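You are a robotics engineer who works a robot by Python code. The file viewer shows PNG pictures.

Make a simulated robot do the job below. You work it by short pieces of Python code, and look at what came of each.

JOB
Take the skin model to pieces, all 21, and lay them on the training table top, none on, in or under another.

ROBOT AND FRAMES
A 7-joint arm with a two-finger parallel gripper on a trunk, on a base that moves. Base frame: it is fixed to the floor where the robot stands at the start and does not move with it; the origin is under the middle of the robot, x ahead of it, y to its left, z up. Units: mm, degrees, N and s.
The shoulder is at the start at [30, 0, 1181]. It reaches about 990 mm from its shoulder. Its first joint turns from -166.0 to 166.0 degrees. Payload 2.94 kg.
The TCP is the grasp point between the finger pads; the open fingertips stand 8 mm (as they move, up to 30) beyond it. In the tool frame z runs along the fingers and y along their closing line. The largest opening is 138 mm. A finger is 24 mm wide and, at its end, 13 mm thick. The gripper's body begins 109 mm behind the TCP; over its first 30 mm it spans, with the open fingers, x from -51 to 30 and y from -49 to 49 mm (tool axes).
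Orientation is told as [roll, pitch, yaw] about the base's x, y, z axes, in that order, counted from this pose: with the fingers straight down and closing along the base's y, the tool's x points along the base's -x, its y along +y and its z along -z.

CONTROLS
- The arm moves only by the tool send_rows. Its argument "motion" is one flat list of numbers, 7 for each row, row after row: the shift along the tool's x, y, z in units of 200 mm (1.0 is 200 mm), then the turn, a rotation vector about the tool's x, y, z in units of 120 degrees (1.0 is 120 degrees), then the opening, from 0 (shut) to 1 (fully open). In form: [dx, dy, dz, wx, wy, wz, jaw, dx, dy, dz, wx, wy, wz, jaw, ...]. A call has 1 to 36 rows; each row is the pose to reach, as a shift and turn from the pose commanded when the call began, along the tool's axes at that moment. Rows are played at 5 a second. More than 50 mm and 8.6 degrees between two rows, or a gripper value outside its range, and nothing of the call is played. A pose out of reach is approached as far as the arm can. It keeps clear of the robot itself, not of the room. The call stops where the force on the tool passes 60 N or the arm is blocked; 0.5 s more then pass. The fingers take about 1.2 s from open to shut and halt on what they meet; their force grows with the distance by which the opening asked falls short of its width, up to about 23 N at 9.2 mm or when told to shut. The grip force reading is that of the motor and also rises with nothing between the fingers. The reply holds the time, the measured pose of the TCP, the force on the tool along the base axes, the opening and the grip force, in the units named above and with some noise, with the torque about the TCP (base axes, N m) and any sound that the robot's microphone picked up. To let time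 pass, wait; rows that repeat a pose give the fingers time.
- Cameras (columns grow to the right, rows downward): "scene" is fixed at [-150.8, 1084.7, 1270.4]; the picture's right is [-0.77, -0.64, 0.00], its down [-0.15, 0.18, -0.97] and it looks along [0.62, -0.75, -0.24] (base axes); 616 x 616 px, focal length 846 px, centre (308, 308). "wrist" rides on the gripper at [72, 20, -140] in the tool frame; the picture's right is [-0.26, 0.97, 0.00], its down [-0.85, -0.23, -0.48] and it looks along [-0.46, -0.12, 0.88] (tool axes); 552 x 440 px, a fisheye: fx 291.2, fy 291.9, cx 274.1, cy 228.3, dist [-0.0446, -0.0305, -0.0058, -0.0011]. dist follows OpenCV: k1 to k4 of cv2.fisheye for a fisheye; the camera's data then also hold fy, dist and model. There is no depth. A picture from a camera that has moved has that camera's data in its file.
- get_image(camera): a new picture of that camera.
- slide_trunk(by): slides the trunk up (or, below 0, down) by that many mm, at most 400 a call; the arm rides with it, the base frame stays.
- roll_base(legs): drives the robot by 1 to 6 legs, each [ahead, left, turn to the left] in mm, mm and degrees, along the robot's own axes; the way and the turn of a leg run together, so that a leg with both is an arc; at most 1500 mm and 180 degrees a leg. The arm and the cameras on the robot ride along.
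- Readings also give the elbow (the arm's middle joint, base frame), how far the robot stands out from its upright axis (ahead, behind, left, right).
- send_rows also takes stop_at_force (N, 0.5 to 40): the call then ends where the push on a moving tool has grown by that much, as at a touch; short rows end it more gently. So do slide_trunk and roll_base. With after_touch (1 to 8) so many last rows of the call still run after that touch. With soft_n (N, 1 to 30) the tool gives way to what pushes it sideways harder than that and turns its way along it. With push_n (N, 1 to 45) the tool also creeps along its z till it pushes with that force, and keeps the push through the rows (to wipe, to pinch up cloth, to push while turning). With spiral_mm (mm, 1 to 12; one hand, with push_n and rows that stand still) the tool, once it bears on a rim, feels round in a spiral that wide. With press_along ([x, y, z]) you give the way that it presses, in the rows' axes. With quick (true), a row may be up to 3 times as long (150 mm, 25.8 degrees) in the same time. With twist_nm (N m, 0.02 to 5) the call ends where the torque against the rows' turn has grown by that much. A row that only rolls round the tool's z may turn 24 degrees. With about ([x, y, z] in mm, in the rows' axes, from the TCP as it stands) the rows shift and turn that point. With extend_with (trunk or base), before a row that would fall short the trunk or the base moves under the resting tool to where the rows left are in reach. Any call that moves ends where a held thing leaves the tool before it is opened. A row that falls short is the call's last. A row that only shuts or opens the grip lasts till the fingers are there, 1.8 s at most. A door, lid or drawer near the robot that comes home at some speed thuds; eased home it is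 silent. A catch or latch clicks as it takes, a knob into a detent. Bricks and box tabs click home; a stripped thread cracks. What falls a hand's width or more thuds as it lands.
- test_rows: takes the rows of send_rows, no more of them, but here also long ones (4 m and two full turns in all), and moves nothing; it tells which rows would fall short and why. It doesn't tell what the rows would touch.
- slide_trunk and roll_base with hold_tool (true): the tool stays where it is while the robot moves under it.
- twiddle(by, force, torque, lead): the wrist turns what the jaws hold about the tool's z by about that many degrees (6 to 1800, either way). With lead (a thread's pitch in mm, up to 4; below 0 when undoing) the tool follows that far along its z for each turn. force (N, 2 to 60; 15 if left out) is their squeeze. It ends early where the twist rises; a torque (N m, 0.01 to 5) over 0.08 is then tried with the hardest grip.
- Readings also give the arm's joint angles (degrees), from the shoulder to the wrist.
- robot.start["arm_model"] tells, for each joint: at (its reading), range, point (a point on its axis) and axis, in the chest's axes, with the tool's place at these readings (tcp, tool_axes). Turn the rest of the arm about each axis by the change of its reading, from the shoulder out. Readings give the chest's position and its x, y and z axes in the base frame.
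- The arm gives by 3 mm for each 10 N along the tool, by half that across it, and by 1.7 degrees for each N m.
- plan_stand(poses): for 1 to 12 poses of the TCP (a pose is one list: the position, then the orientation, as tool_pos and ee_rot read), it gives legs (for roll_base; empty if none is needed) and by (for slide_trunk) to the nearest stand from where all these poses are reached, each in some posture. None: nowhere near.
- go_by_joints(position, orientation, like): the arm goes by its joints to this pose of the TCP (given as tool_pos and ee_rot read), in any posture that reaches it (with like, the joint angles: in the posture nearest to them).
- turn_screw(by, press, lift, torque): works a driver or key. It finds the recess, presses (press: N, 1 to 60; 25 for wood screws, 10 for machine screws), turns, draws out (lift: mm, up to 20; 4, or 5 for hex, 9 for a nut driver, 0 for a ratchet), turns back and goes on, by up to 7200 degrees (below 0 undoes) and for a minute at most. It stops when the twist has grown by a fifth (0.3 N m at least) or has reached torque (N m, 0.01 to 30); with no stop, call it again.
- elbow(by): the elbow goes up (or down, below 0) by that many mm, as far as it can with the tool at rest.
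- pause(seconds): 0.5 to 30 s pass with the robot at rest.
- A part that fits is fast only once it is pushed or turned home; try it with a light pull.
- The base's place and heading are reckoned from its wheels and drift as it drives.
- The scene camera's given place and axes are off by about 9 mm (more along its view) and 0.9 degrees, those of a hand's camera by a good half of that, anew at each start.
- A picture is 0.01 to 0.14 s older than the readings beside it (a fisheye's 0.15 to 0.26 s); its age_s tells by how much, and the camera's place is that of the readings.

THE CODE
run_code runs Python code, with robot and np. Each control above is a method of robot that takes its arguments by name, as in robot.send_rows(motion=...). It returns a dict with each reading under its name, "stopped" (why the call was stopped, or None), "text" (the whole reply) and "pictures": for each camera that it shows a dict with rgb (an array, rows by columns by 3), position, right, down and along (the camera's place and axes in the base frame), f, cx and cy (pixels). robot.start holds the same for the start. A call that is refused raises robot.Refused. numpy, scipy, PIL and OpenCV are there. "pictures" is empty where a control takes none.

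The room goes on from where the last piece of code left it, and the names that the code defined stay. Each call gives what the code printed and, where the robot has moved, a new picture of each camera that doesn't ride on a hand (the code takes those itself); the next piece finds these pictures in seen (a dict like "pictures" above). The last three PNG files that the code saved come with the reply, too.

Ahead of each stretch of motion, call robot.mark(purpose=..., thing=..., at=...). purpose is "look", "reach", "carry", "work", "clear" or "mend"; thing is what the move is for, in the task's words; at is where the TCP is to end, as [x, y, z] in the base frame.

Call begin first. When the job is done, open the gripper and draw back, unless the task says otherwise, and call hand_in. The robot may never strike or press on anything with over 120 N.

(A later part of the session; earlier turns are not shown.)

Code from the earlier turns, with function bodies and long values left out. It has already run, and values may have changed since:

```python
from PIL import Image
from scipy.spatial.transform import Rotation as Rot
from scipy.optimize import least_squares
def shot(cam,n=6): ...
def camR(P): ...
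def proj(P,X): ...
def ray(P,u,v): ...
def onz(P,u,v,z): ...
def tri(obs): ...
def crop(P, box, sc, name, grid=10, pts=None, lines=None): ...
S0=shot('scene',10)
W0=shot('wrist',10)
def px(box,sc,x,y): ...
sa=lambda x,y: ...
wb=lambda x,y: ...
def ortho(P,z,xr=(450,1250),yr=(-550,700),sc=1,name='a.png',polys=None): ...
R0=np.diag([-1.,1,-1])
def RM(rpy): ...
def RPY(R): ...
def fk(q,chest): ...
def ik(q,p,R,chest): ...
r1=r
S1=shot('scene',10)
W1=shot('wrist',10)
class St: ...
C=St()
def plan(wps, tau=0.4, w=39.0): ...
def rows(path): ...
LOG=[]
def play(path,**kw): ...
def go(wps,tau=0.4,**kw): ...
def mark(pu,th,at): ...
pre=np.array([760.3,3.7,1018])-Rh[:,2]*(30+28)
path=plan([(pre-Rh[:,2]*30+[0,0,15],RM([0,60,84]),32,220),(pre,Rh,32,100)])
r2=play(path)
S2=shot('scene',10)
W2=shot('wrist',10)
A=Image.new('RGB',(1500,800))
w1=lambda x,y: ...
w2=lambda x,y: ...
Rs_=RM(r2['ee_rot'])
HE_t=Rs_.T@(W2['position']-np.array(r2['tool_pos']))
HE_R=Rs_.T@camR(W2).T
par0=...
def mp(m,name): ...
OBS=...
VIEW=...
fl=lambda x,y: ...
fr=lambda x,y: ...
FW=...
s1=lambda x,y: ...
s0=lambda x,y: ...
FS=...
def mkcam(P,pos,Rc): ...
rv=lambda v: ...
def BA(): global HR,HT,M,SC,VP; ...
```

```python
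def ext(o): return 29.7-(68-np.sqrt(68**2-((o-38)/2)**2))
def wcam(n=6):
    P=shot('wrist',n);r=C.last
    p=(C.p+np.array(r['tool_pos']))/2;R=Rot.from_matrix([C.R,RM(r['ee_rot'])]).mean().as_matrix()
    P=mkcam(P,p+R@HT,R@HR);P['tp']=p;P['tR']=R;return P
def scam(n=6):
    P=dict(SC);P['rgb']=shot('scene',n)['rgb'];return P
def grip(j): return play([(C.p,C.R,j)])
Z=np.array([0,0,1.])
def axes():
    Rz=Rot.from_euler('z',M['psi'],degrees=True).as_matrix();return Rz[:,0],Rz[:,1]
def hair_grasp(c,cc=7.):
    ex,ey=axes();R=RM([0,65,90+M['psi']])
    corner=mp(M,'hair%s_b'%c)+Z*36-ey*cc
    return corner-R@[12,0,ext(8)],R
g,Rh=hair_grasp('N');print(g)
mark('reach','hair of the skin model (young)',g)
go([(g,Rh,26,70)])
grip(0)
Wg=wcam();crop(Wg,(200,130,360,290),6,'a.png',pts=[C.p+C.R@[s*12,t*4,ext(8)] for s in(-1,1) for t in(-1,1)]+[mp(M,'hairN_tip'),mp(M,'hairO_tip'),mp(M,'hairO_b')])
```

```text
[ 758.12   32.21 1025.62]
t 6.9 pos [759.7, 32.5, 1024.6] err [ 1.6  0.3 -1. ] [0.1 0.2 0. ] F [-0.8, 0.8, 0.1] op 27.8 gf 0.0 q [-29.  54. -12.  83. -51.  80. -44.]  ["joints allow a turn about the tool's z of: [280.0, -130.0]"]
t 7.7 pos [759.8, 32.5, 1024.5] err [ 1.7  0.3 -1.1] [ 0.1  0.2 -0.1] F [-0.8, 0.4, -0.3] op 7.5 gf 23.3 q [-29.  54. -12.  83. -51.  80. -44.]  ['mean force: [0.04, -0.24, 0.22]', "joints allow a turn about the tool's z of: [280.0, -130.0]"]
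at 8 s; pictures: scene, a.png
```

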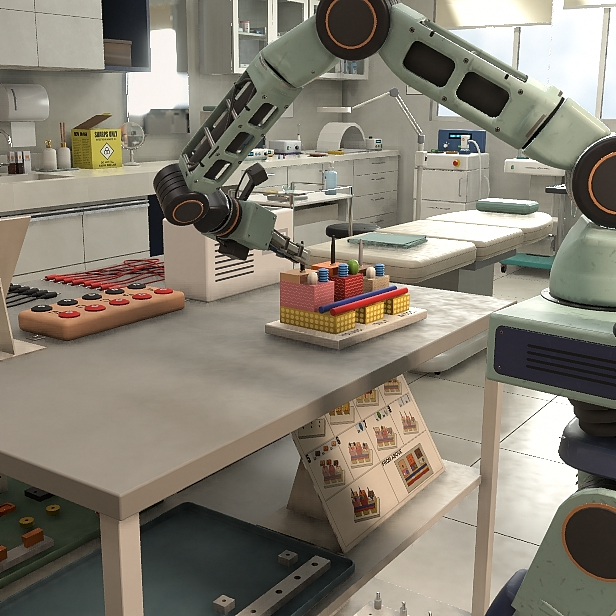

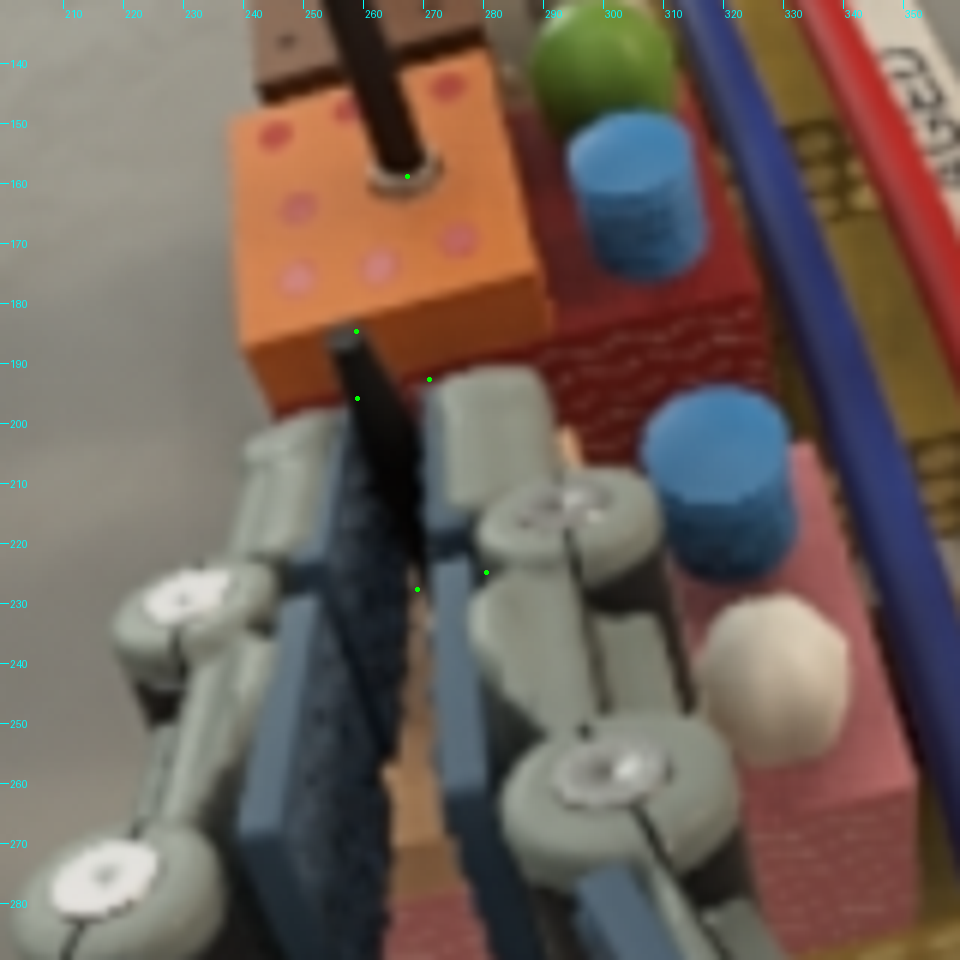

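```python
def wcam(n=6):
    P=shot('wrist',n);r=C.last
    p=np.array(r['tool_pos']);R=Rot.from_matrix([C.R,RM(r['ee_rot']),RM(r['ee_rot'])]).mean().as_matrix()
    P=mkcam(P,p+R@HT,R@HR);P['tp']=p;P['tR']=R;return P
def sview(X,name='b.png',h=50,sc=10,**kw):
    S=scam();u,v=proj(S,X)[0].round().astype(int);crop(S,(u-int(h*1.3),v-h,u+int(h*1.3),v+h),sc,name,**kw);return S
g0=np.array(C.last['tool_pos'])
mark('work','hair of the skin model (young)',C.p+Z*35)
go([(C.p+Z*35,None,None,45)])
Sx=sview(mp(M,'hairN_b')+Z*20)
Wg=wcam();crop(Wg,(200,130,380,330),5,'a.png')
```

```text
t 9.2 pos [758.9, 32.3, 1060.1] err [ 0.8  0.1 -0.5] [0.1 0.2 0. ] F [0.0, 0.5, -0.3] op 7.5 gf 23.3 q [-29.  50. -12.  84. -51.  82. -47.]  ["joints allow a turn about the tool's z of: [290.0, -130.0]"]
at 9 s; pictures: scene, b.png, a.png
```

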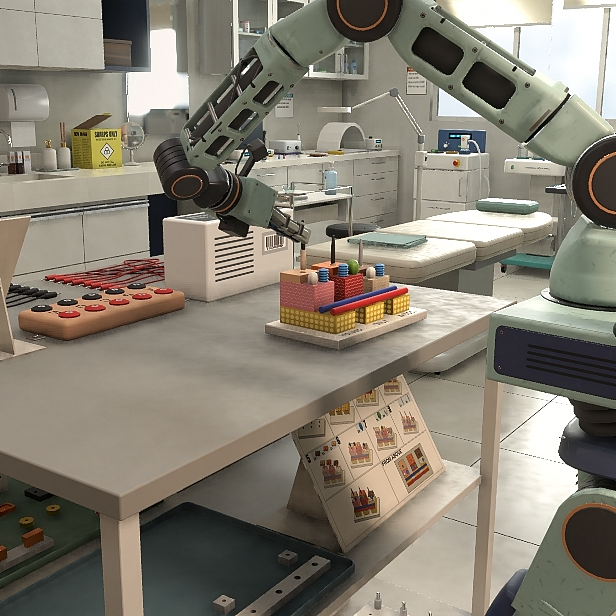

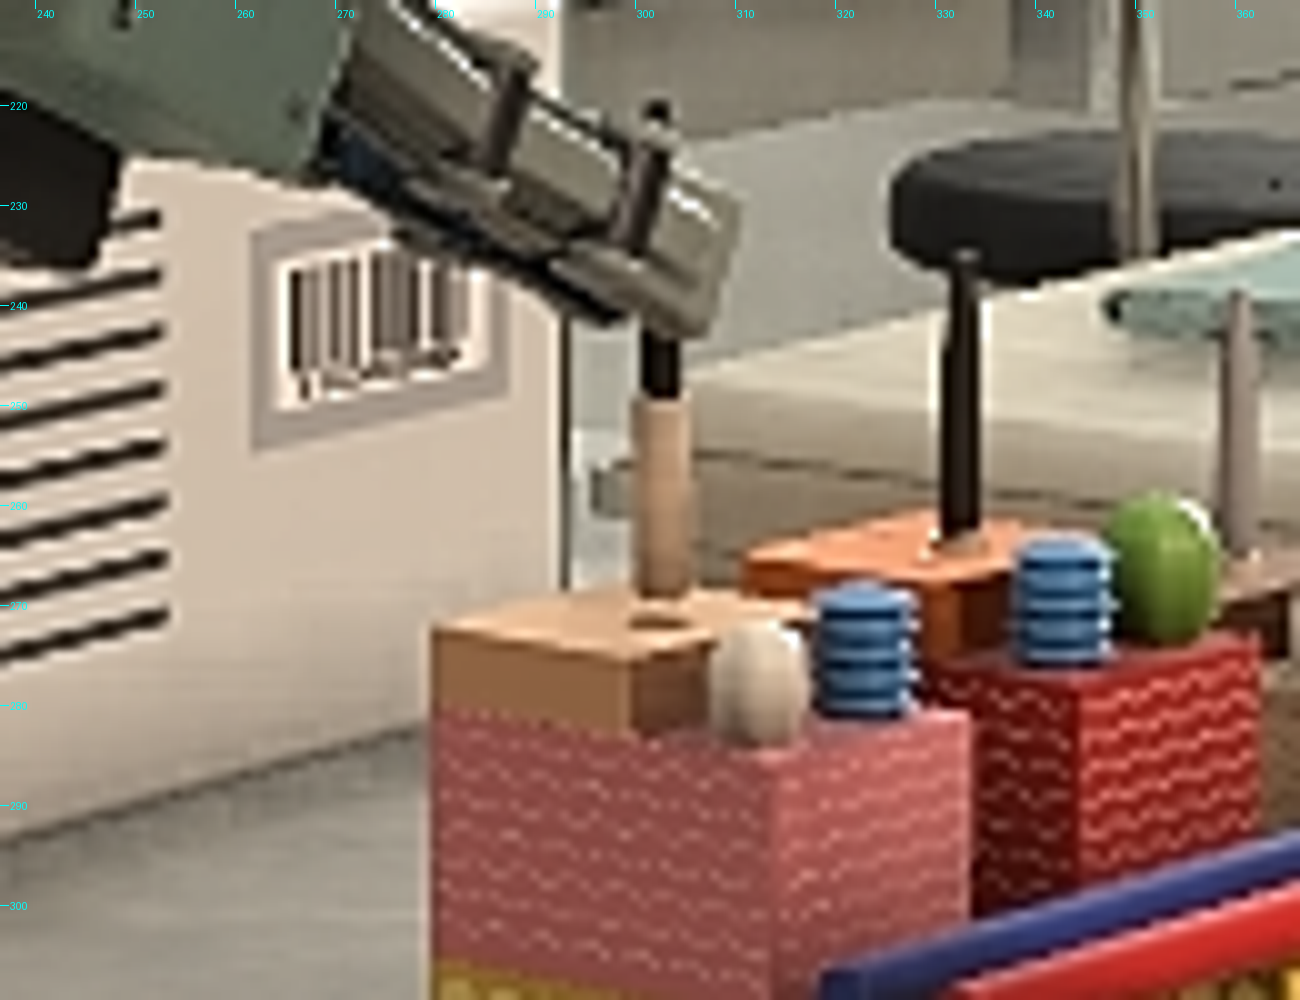

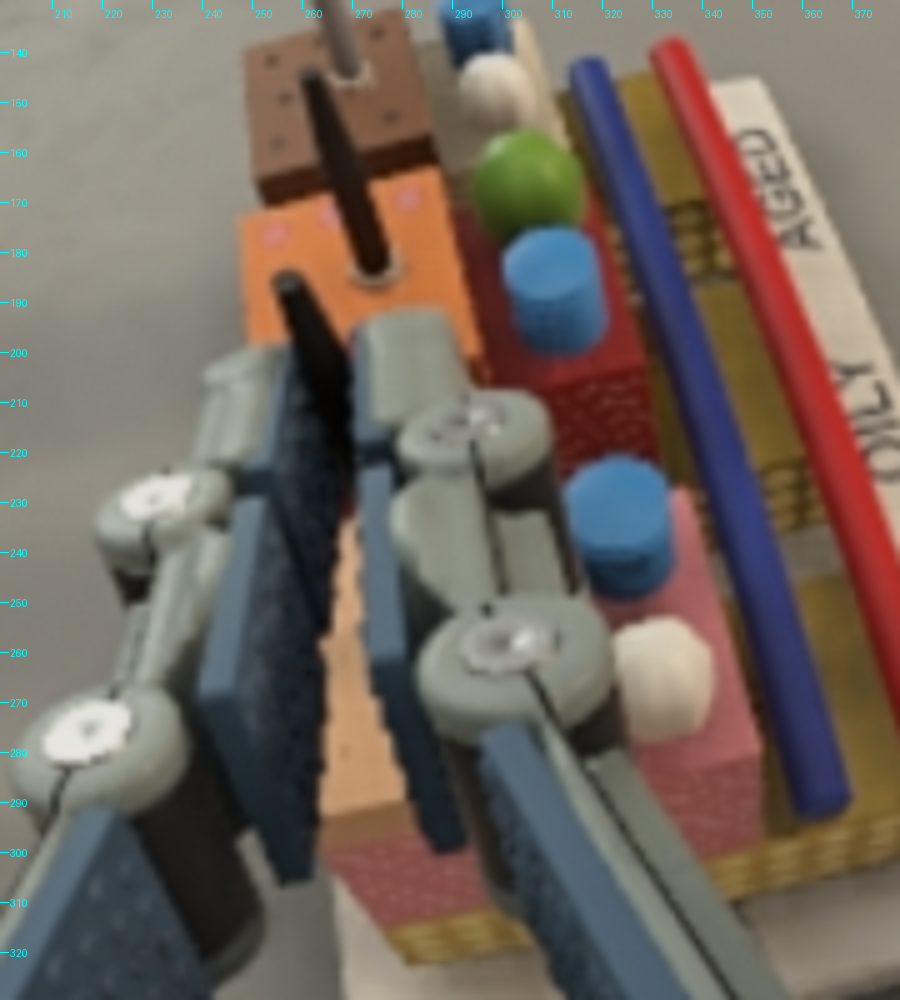

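```python
ZT=884.3
Rp=RM([0,-24,91])
def hair_place(x,y,dz): return np.array([x,y,ZT+dz])-Rp@[12,0,ext(8)]
p=hair_place(800,345,4.5)
mark('carry','hair of the skin model (young)',p-Z*4)
path=plan([(C.p+[0,8,22],None,None,120),(p+[0,-15,45],RM([0,-18,91]),None,220),(p,Rp,None,90)])
for q,R,j in path: print(q.round(0),RPY(R).round(0),'cam',(q+R@HT).round(0))
print(robot.test_rows(motion=rows(path))['text'])
play(path)
Sx=sview(C.p-Z*15,h=60,sc=8)
Wg=wcam();crop(Wg,(0,0,552,440),2,'a.png',grid=20)
```

```text
[ 758.   34. 1066.] [ 0. 65. 91.] cam [ 732.  130. 1199.]
[ 759.   44. 1074.] [-0. 63. 91.] cam [ 733.  136. 1210.]
[ 762.   65. 1072.] [-0. 58. 91.] cam [ 736.  143. 1216.]
[ 766.   91. 1062.] [-0. 50. 91.] cam [ 740.  150. 1215.]
[ 769.  117. 1051.] [-0. 43. 91.] cam [ 744.  156. 1210.]
[ 773.  143. 1041.] [-0. 36. 91.] cam [ 748.  161. 1203.]
[ 777.  169. 1030.] [-0. 28. 91.] cam [ 752.  165. 1194.]
[ 780.  195. 1020.] [-0. 21. 91.] cam [ 756.  170. 1182.]
[ 784.  220. 1009.] [-0. 13. 91.] cam [ 761.  175. 1167.]
[788. 246. 998.] [-0.  6. 91.] cam [ 765.  181. 1149.]
[792. 272. 988.] [-0. -2. 91.] cam [ 769.  188. 1129.]
[795. 298. 977.] [-0. -9. 91.] cam [ 773.  196. 1106.]
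[799. 320. 966.] [ -0. -15.  91.] cam [ 776.  205. 1082.]
[800. 333. 952.] [ -0. -20.  91.] cam [ 778.  210. 1060.]
[800. 339. 936.] [ -0. -22.  91.] cam [ 778.  211. 1039.]
[800. 343. 924.] [  0. -23.  91.] cam [ 778.  213. 1023.]
[800. 345. 919.] [  0. -24.  91.] cam [ 778.  213. 1017.]
every row is in reach
t 13.0 pos [800.5, 344.8, 919.2] err [ 0.5  0.2 -0.1] [-0.2 -0.1  0.1] F [-0.3, 0.8, 0.6] op 7.5 gf 22.8 q [  0.  58.  27.  75.   1.  45. -77.]  ["joints allow a turn about the tool's z of: [280.0, -120.0]"]
at 13 s; pictures: scene, b.png, a.png
```

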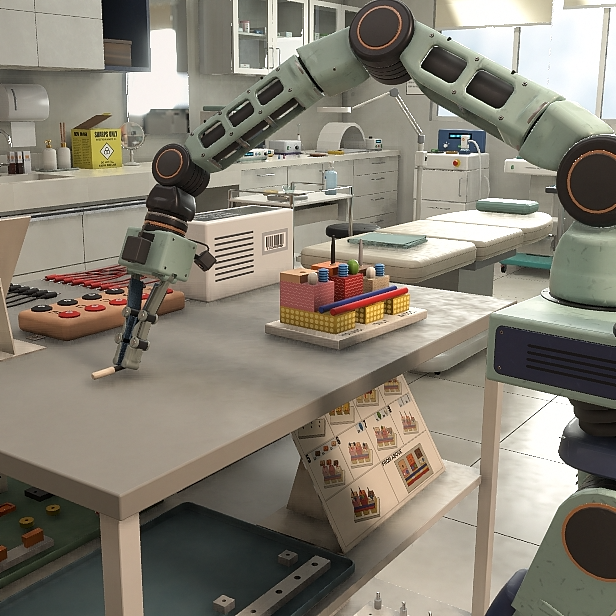

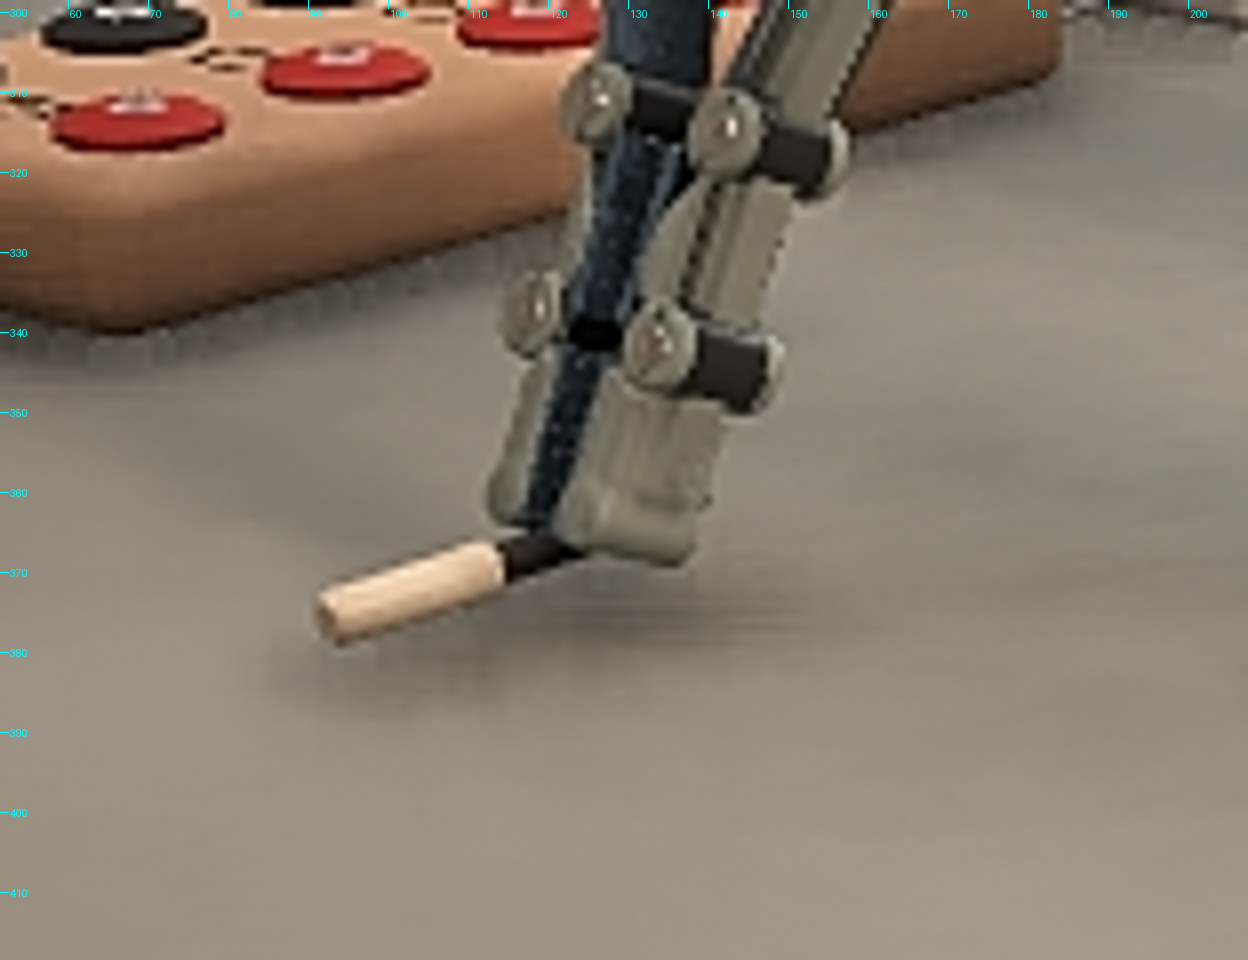

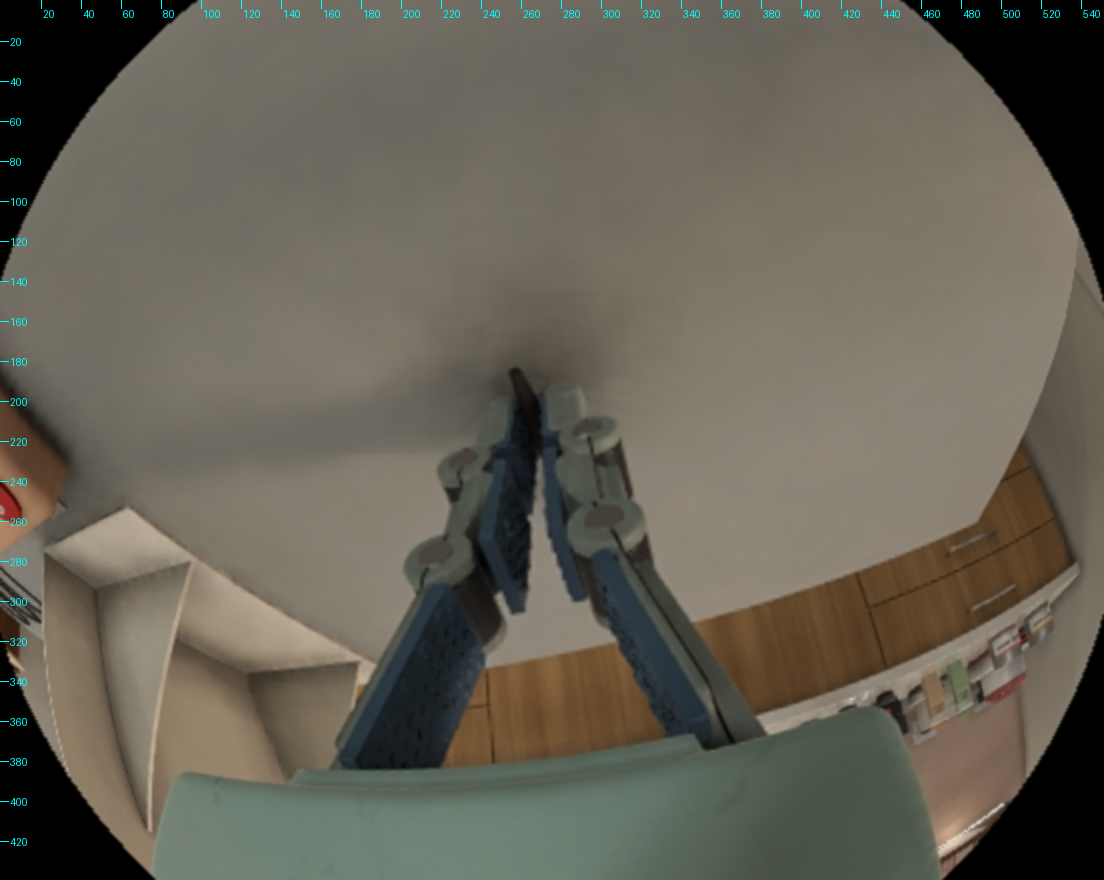

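```python
def touch(d=10,step=1.0,f=2.5):
    n=int(np.ceil(d/step));return play([(C.p-Z*step*(i+1),C.R,C.j) for i in range(n)],stop_at_force=f)
r=touch(10,1.0,2.0);print(r['text'])
print('corner',C.p+C.R@[12,0,ext(8)])
Sx=sview(C.p-Z*15,h=60,sc=8)
```

```text
t 15.7 pos [801.5, 343.9, 909.3] err [ 1.5 -0.7  0. ] [-0.3 -0.1  0.1] F [-0.7, -1.2, 0.5] op 7.5 gf 23.1 q [  0.  58.  27.  75.   1.  44. -78.] stopped in row 10: the force on the tool changed by as much as was asked; the commanded pose now lies on the row's line, as far along as the tool got ["joints allow a turn about the tool's z of: [280.0, -120.0]", "stopped in row 10: the force on the tool changed by as much as was asked; the commanded pose now lies on the row's line, as far along as the tool got"]
clock: 15.7
tool_pos: [801.5, 343.9, 909.3]
ee_rot: [-0.1, -23.7, 91.1]
force: [-0.7, -1.2, 0.5]
torque: [0.02, 0.01, 0.0]
opening: 7.5
grasp_force: 23.1
joint angles: [0.0, 58.5, 26.9, 74.6, 0.6, 44.3, -77.6]
elbow: [544.4, 86.2, 1342.7]
joints allow a turn about the tool's z of: [280.0, -120.0]
trunk travel left (down, up): [-401.0, 52.0]
robot x, y, heading: [190.8, 70.1, 0.1]
stands out: [661.0, 283.0, 296.0, 283.0]
chest position: [190.0, 69.7, 1181.0]
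chest axes: [[1.0, 0.0037, 0.0], [-0.0037, 1.0, 0.0], [0.0, 0.0, 1.0]]
stopped in row 10: the force on the tool changed by as much as was asked; the commanded pose now lies on the row's line, as far along as the tool got
corner [801.54 344.18 878.82]
at 16 s; pictures: scene, b.png
```

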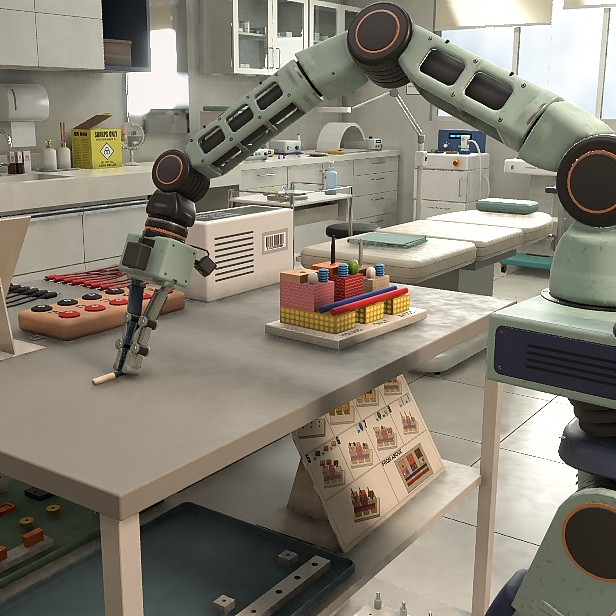

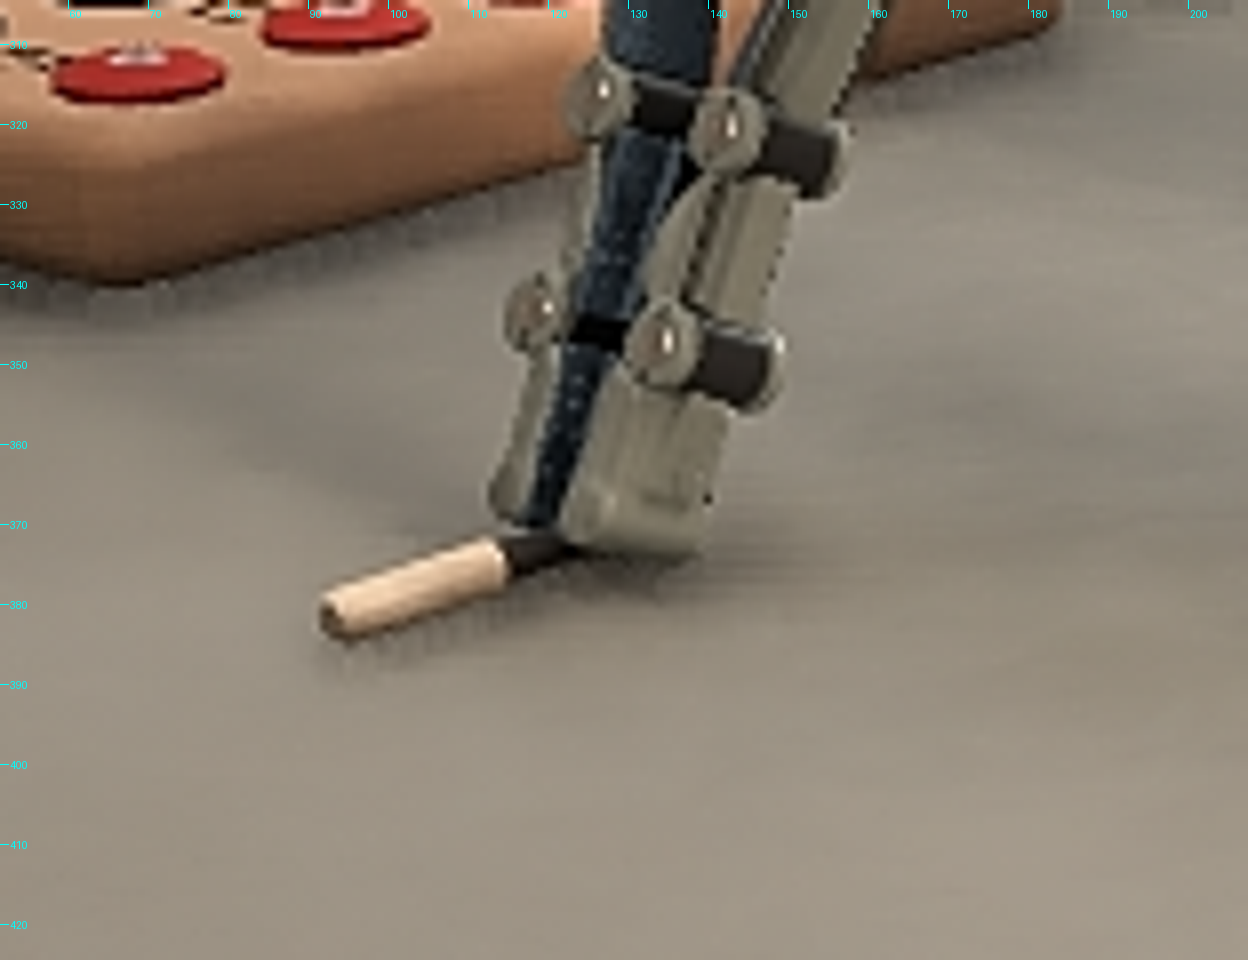

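```python
par0.update(zt=(880,.7),pit=(84,.2),w=(54,.2),Lf=(120,.3),e8=(28,2))
wg=lambda x,y:px((200,130),6,x,y)
FW+= [(1,-3.75,'e8',wg(347,407)),(1,3.75,'e8',wg(423,386))]
l=LOG[2][2];VIEW['W3']=(np.array(l['tool_pos']),RM(l['ee_rot']),.4,.12)
OBS['W3']={k:wg(*v) for k,v in dict(epiO_brt=(228,116),epiO_frt=(490,48),epiO_flt=(537,271),epiO_blt=(241,349),hairO_b=(405,171),blueO_t=(630,151),blueN_t=(716,444)).items()}
l=LOG[3][2];VIEW['W4']=(np.array(l['tool_pos']),RM(l['ee_rot']),.4,.12)
w4=lambda x,y:px((200,130),5,x,y)
OBS['W4']={k:w4(*v) for k,v in dict(epiO_brt=(238,219),epiO_frt=(445,165),hairO_b=(375,269),hairO_tip=(311,74),blueO_t=(551,265),blueN_t=(618,502),board_frt=(757,77),epiA_brt=(243,47),epiA_blt=(258,180),epiA_flt=(438,134)).items()}
VIEW['W2']=(np.array(r2['tool_pos']),RM(r2['ee_rot']),.4,.12)
VIEW['W1']=(np.array(r1['tool_pos']),RM(r1['ee_rot']),.6,.12)
BA()
print([mp(M,'hair%s_b'%c) for c in 'NOA'])
for p_,R_,l in LOG:
    pp,RR,_,_=fk(l['joint angles'],np.zeros(3));A=np.array(l['chest axes']).T
    print(A@pp+l['chest position']-l['tool_pos'])
```

```text
S rms 0.37 [('board_frt', array([ 0.2, -1. ])), ('board_blt', array([-0.2, -1.1])), ('epiN_blt', array([ 0., -1.]))]
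W0 rms 0.3 []
W1 rms 0.32 []
W2 rms 0.45 [('hairA_b', array([0.5, 1.9]))]
W3 rms 0.32 []
W4 rms 0.48 [('hairO_b', array([1.1, 0.9]))]
[[-0.1, -0.2], [-0.2, -0.5], [-0.0, -0.1], [0.0, -0.2], [0.0, -0.6], [0.4, 0.2], [-0.4, 0.2], [1.1, -0.3], [-0.2, 0.4]]
[[0.0, -0.5], [-0.2, -0.5], [-0.4, 0.1], [-0.4, 0.1]]
{'x0': (728.7, 0.4), 'y0': (-76.8, 0.6), 'zt': (881.3, 0.7), 'psi': (1.1, 0.1), 'pit': (83.9, 0.1), 'w': (54.1, 0.1), 'Lf': (119.9, 0.2), 'Ld': (74.9, 0.3), 'Le': (44.2, 0.2), 'hb': (16.7, 0.5), 'hf': (30.4, 0.5), 'hd': (44.3, 0.5), 'hdA': (27.9, 0.6), 'he': (13.9, 0.3), 'hx': (32.3, 0.2), 'hh': (52.8, 0.2), 'gx': (-1.0, 0.2), 'gy': (14.0, 0.2), 'bh': (19.8, 0.4), 'bxf': (84.6, 0.3), 'bxb': (74.6, 0.4), 'by': (134.6, 0.3), 'e138': (8.0, 0.5), 'e32': (29.2, 0.6), 'pw': (11.7, 0.2), 'e8': (28.0, 0.9)}
[[ 5.78  5.95 -1.94  0.18 -0.91 -0.08]
 [-8.36 -3.97 -0.08 -0.28  0.19  0.45]
 [-2.15 -2.41 -0.99 -0.05  0.05  0.06]
 [-0.36 -0.51  0.05 -0.09 -0.02 -0.04]
 [ 0.47  0.18 -0.15 -0.03 -0.01  0.01]
 [-0.24 -0.15  0.08  0.01  0.01 -0.03]
 [ 0.05  0.26 -0.26  0.06  0.05 -0.02]]
[  80.     24.7  -142.89]
[array([759.34,   7.75, 986.7 ]), array([761.  , -76.15, 986.7 ]), array([ 762.67, -160.05,  970.33])]
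[-0.28  0.81  0.16]
[-0.79  0.34  0.43]
[-0.37  0.64  0.89]
[-0.97  0.14  0.13]
[-0.09  0.48 -1.02]
[-0.81  1.52  0.93]
at 16 s; pictures: none, as the robot has not moved
```

```python
ZT=880.
C.p=np.array([800.0,344.6,909.3]);C.R=Rp
mark('clear','hair of the skin model (young)',C.p+Z*2)
play([(C.p+Z*.5,C.R,12),(C.p+Z*1.3,C.R,17),(C.p+Z*2,C.R,24)])
Wa=wcam();crop(Wa,(200,130,360,290),5,'c.png')
g,Rh=hair_grasp('O',6.5)
mark('reach','hair of the skin model (oily)',g)
path=plan([(C.p+Z*35,None,26,120),(g-Rh[:,2]*45+Z*8,RM([0,62,91]),26,230),(g,Rh,26,85)])
for q,R,j in path: print(q.round(0),RPY(R).round(0),'tip',(q+R@[-12,0,29]).round(0),'cam',(q+R@HT).round(0))
play(path)
Sx=sview([800,345,890],h=60,sc=8)
Wg=wcam();crop(Wg,(200,110,380,290),6,'a.png',pts=[mp(M,k) for k in['hairO_tip','hairO_b','hairA_tip','hairA_b','blueO_t','blueA_t','epiA_brt','epiA_frt','epiA_blt']])
```

```text
t 17.0 pos [799.5, 345.5, 913.0] err [-0.5  0.9  1.7] [-0.3 -0.1  0.1] F [0.4, 0.2, 0.2] op 23.4 gf 0.0 q [  0.  58.  27.  75.   1.  44. -78.]  ["joints allow a turn about the tool's z of: [280.0, -120.0]"]
[800. 345. 917.] [  0. -24.  91.] tip [800. 367. 896.] cam [ 778.  213. 1015.]
[800. 343. 933.] [  0. -23.  91.] tip [799. 365. 912.] cam [ 777.  212. 1033.]
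[798. 327. 950.] [ -0. -20.  91.] tip [798. 348. 926.] cam [ 776.  203. 1057.]
[795. 299. 960.] [  0. -13.  91.] tip [794. 317. 934.] cam [ 772.  188. 1081.]
[791. 268. 969.] [ 0. -5. 91.] tip [791. 282. 941.] cam [ 768.  174. 1104.]
[788. 237. 978.] [ 0.  2. 91.] tip [788. 248. 949.] cam [ 764.  161. 1124.]
[784. 206. 987.] [ 0. 10. 91.] tip [784. 213. 956.] cam [ 761.  150. 1141.]
[781. 175. 996.] [-0. 17. 91.] tip [781. 178. 965.] cam [ 757.  140. 1156.]
[ 777.  144. 1005.] [ 0. 25. 91.] tip [777. 143. 974.] cam [ 753.  130. 1168.]
[ 774.  113. 1014.] [ 0. 32. 91.] tip [774. 107. 983.] cam [ 749.  120. 1178.]
[ 770.   82. 1023.] [-0. 40. 91.] tip [770.  72. 993.] cam [ 745.  110. 1185.]
[ 767.   51. 1032.] [-0. 47. 91.] tip [ 767.   38. 1004.] cam [ 741.  100. 1188.]
[ 763.   20. 1042.] [-0. 54. 91.] tip [ 764.    3. 1015.] cam [ 737.   89. 1190.]
[ 761.   -7. 1046.] [-0. 60. 91.] tip [ 761.  -26. 1021.] cam [ 735.   77. 1186.]
[ 760.  -25. 1042.] [-0. 63. 91.] tip [ 760.  -45. 1018.] cam [ 734.   66. 1178.]
[ 760.  -39. 1033.] [-0. 64. 91.] tip [ 761.  -59. 1009.] cam [ 734.   54. 1167.]
[ 760.  -49. 1026.] [-0. 65. 91.] tip [ 761.  -70. 1003.] cam [ 734.   46. 1159.]
[ 761.  -52. 1024.] [-0. 65. 91.] tip [ 761.  -73. 1001.] cam [ 734.   43. 1157.]
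t 21.0 pos [762.4, -53.7, 1025.8] err [ 1.9 -1.5  2.1] [-0.   0.  -0.2] F [0.0, 0.2, -0.5] op 26.4 gf 0.1 q [-24.  51. -15.  90. -55.  71. -44.]  ["joints allow a turn about the tool's z of: [290.0, -130.0]"]
at 21 s; pictures: scene, c.png, b.png, a.png
```

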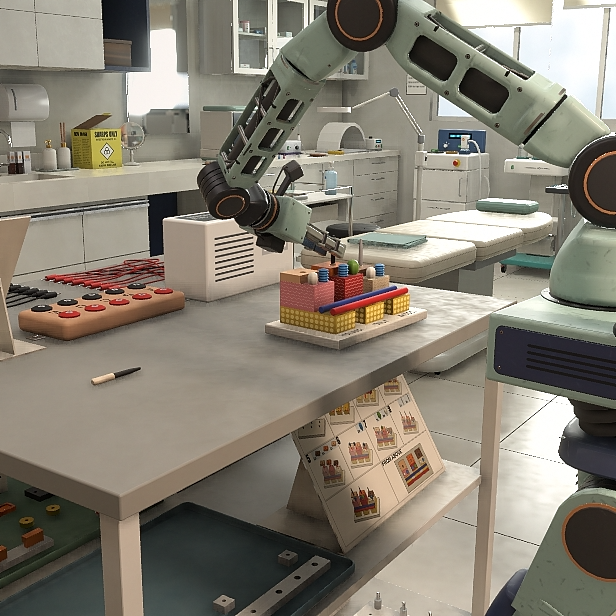

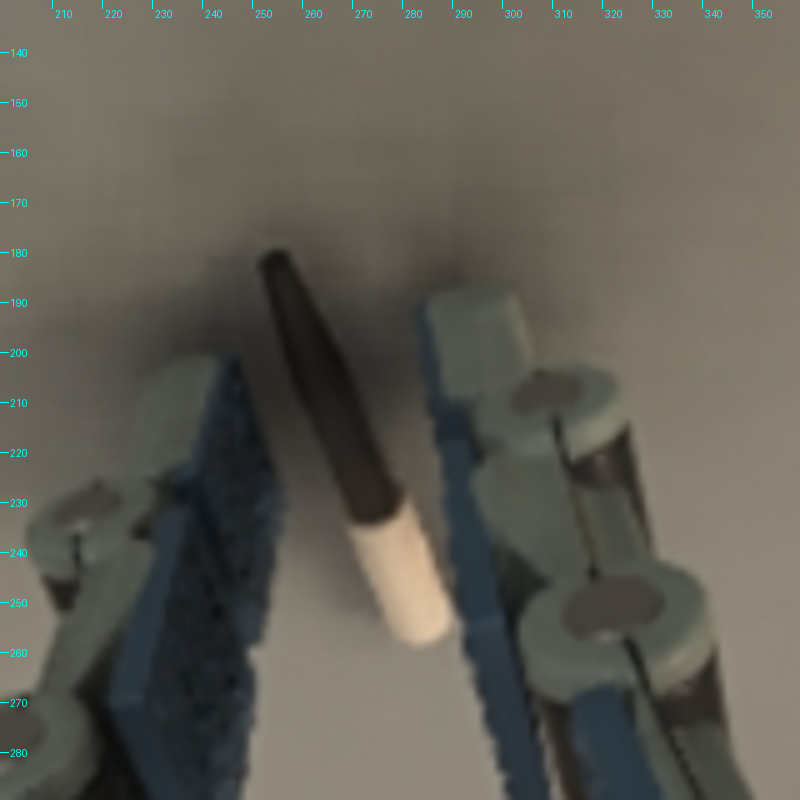

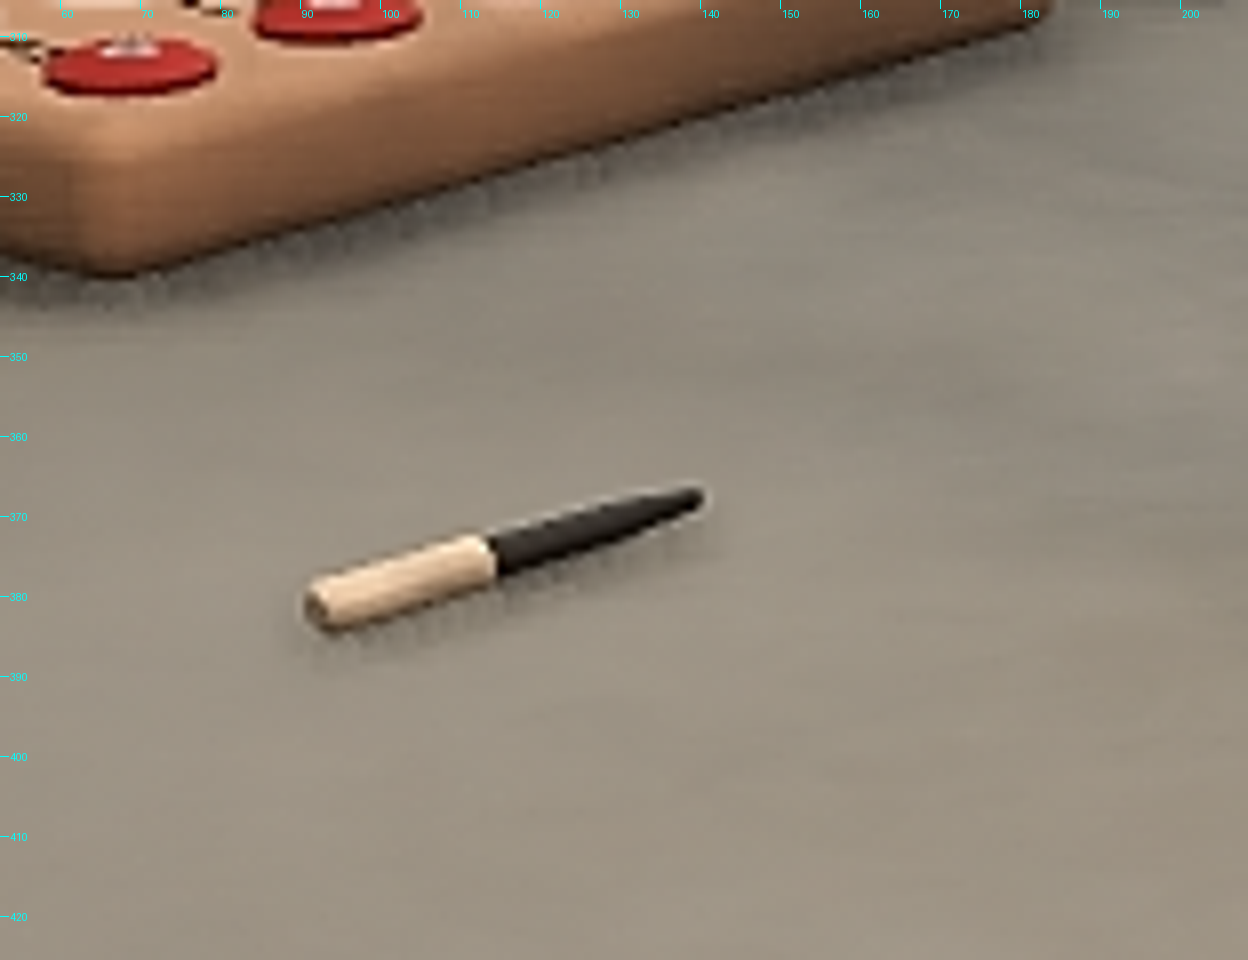

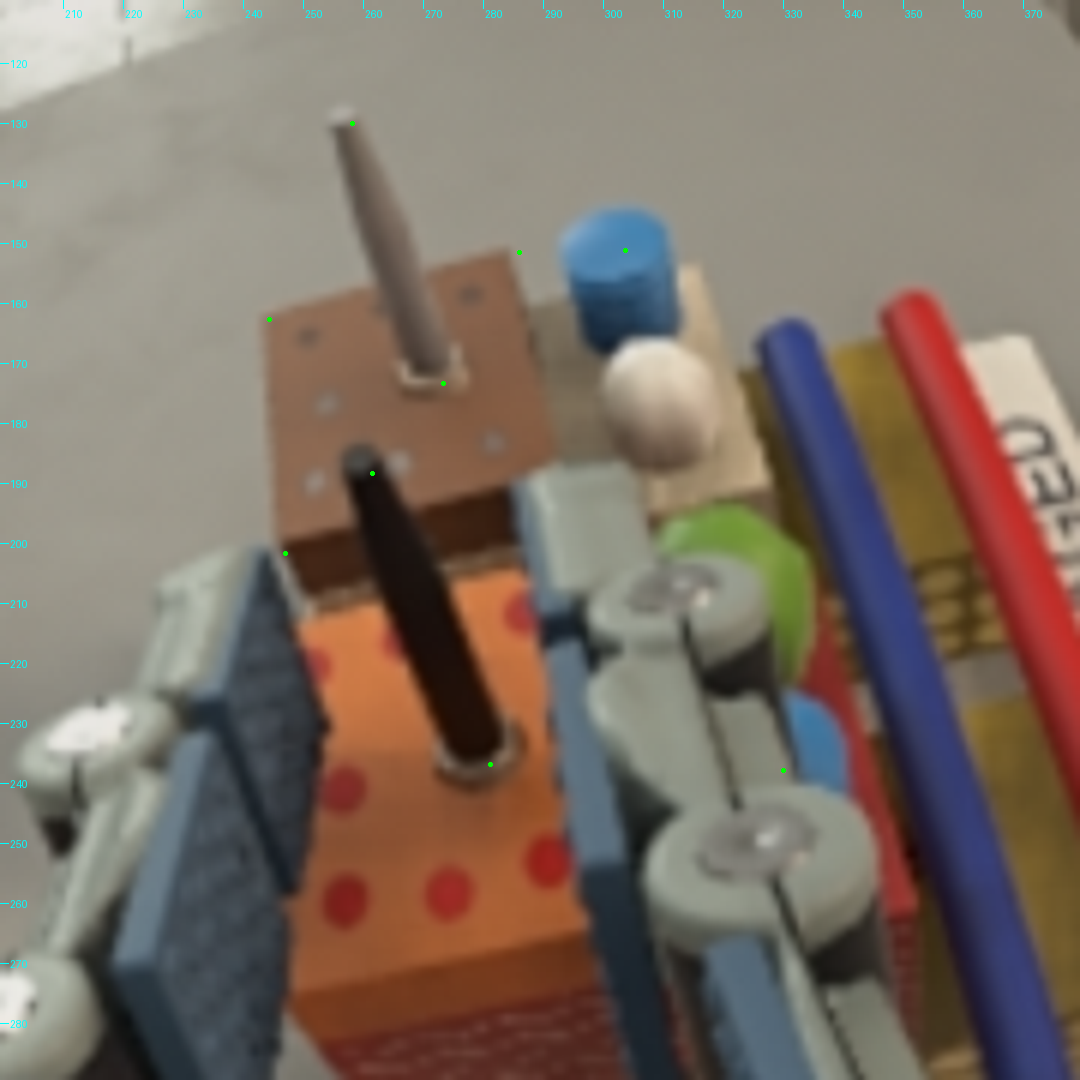

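```python
C.p=C.p+[0.3,-0.2,1.5]
def wcam(n=6):
    P=shot('wrist',n);r=C.last
    p=(C.p+np.array(r['tool_pos']))/2;R=Rot.from_matrix([C.R,RM(r['ee_rot'])]).mean().as_matrix()
    P=mkcam(P,p+R@HT,R@HR);P['tp']=p;P['tR']=R;return P
def ok(r,lo=None,hi=None):
    assert not r['stopped'],r['stopped']
    if lo is not None: assert lo<=r['opening']<=hi,r['opening']
def do_hair(name,x,y):
    ok(grip(0),6,9)
    p=np.array([x,y,911.6])
    mark('carry',name,p)
    ok(go([(C.p+Z*56,None,None,85),(p+[0,-15,45],RM([0,-19,91]),None,230),(p+Z*7,Rp,None,110),(p,Rp,None,30)]),6,9)
    mark('clear',name,p+Z*2)
    ok(play([(C.p+Z*.3,C.R,12),(C.p+Z*1.,C.R,17),(C.p+Z*2,C.R,24)]))
do_hair('hair of the skin model (oily)',758,345)
g,Rh=hair_grasp('A',6.5)
mark('reach','hair of the skin model (aged)',g)
path=plan([(C.p+Z*35,None,26,120),([760,70,1040],RM([0,42,91]),26,230),(g-Rh[:,2]*45+Z*8,RM([0,63,91]),26,220),(g,Rh,26,85)])
for q,R,j in path: print(q.round(0),RPY(R).round(0),'tip',(q+R@[-12,0,29]).round(0),'motor',(q+R@[-55,0,-125]).round(0))
```

```text
t 21.8 pos [760.7, -50.9, 1025.1] err [-0.1  1.5 -0.1] [-0.   0.  -0.2] F [0.8, -0.2, 0.0] op 7.7 gf 23.0 q [-24.  51. -15.  90. -55.  71. -44.]  ['mean force: [-0.26, -0.08, 0.12]', "joints allow a turn about the tool's z of: [290.0, -130.0]"]
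t 26.1 pos [757.5, 344.3, 912.7] err [-0.5 -0.7  1.1] [-0.5 -0.1 -0.1] F [0.1, -0.4, 2.3] op 7.7 gf 22.5 q [  1.  53.  27.  86.   3.  38. -78.]  ["joints allow a turn about the tool's z of: [290.0, -130.0]"]
t 27.5 pos [758.4, 345.6, 913.9] err [0.4 0.6 0.3] [ 0.2 -0.1 -0.1] F [-0.7, -0.6, 0.8] op 23.6 gf 0.0 q [  2.  53.  28.  87.   3.  38. -78.]  ["joints allow a turn about the tool's z of: [290.0, -130.0]"]
[758. 345. 920.] [  0. -24.  91.] tip [758. 368. 898.] motor [ 758.  344. 1056.]
[758. 343. 936.] [  0. -23.  91.] tip [758. 365. 914.] motor [ 758.  343. 1073.]
[758. 327. 953.] [  0. -20.  91.] tip [758. 348. 930.] motor [ 758.  337. 1089.]
[758. 297. 964.] [  0. -13.  91.] tip [758. 315. 939.] motor [ 758.  324. 1098.]
[759. 266. 975.] [ 0. -5. 91.] tip [758. 280. 947.] motor [ 758.  310. 1104.]
[759. 234. 985.] [ 0.  3. 91.] tip [759. 245. 956.] motor [ 758.  295. 1108.]
[759. 202. 996.] [ 0. 10. 91.] tip [759. 209. 965.] motor [ 758.  279. 1109.]
[ 759.  171. 1006.] [ 0. 18. 91.] tip [759. 173. 975.] motor [ 758.  261. 1109.]
[ 759.  139. 1017.] [ 0. 25. 91.] tip [760. 138. 986.] motor [ 758.  242. 1106.]
[ 760.  108. 1028.] [ 0. 33. 91.] tip [760. 102. 997.] motor [ 758.  222. 1102.]
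[ 760.   74. 1036.] [ 0. 40. 91.] tip [ 760.   64. 1006.] motor [ 758.  197. 1096.]
[ 760.   35. 1039.] [ 0. 46. 91.] tip [ 761.   22. 1010.] motor [ 758.  163. 1085.]
[ 761.   -8. 1037.] [-0. 52. 91.] tip [ 761.  -23. 1010.] motor [ 758.  125. 1071.]
[ 761.  -51. 1036.] [ 0. 57. 91.] tip [ 761.  -68. 1010.] motor [ 759.   84. 1057.]
[ 761.  -86. 1033.] [-0. 62. 91.] tip [ 762. -106. 1008.] motor [ 759.   50. 1044.]
[ 762. -108. 1026.] [-0. 64. 91.] tip [ 762. -129. 1002.] motor [ 759.   28. 1032.]
[ 762. -122. 1016.] [-0. 64. 91.] tip [ 762. -143.  993.] motor [ 759.   14. 1021.]
[ 762. -132. 1010.] [-0. 65. 91.] tip [ 763. -154.  986.] motor [ 759.    4. 1013.]
[ 762. -136. 1007.] [-0. 65. 91.] tip [ 763. -157.  984.] motor [ 759.    0. 1010.]
at 28 s; pictures: scene
```

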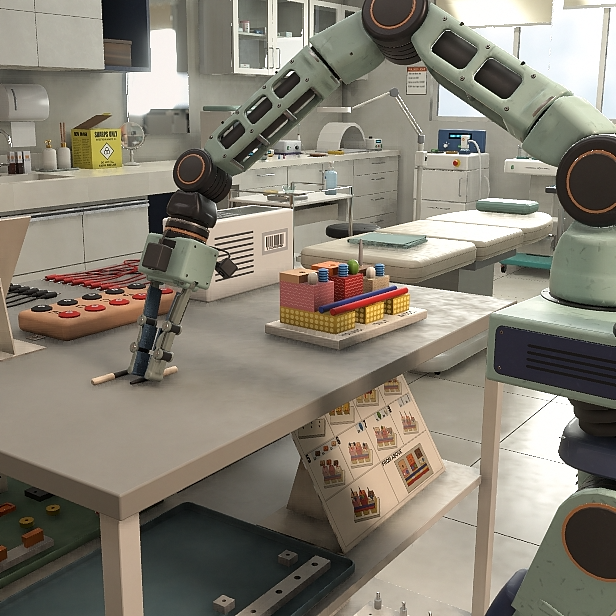

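```python
Sx=sview([770,345,890],h=50,sc=8)
Wa=wcam();crop(Wa,(170,90,390,310),4,'a.png')
Sx=sview(mp(M,'hairO_b')-Z*30,name='c.png',h=60,sc=8,pts=[mp(M,k) for k in OBS['S']])
```

```text
at 28 s; pictures: b.png, a.png, c.png
```

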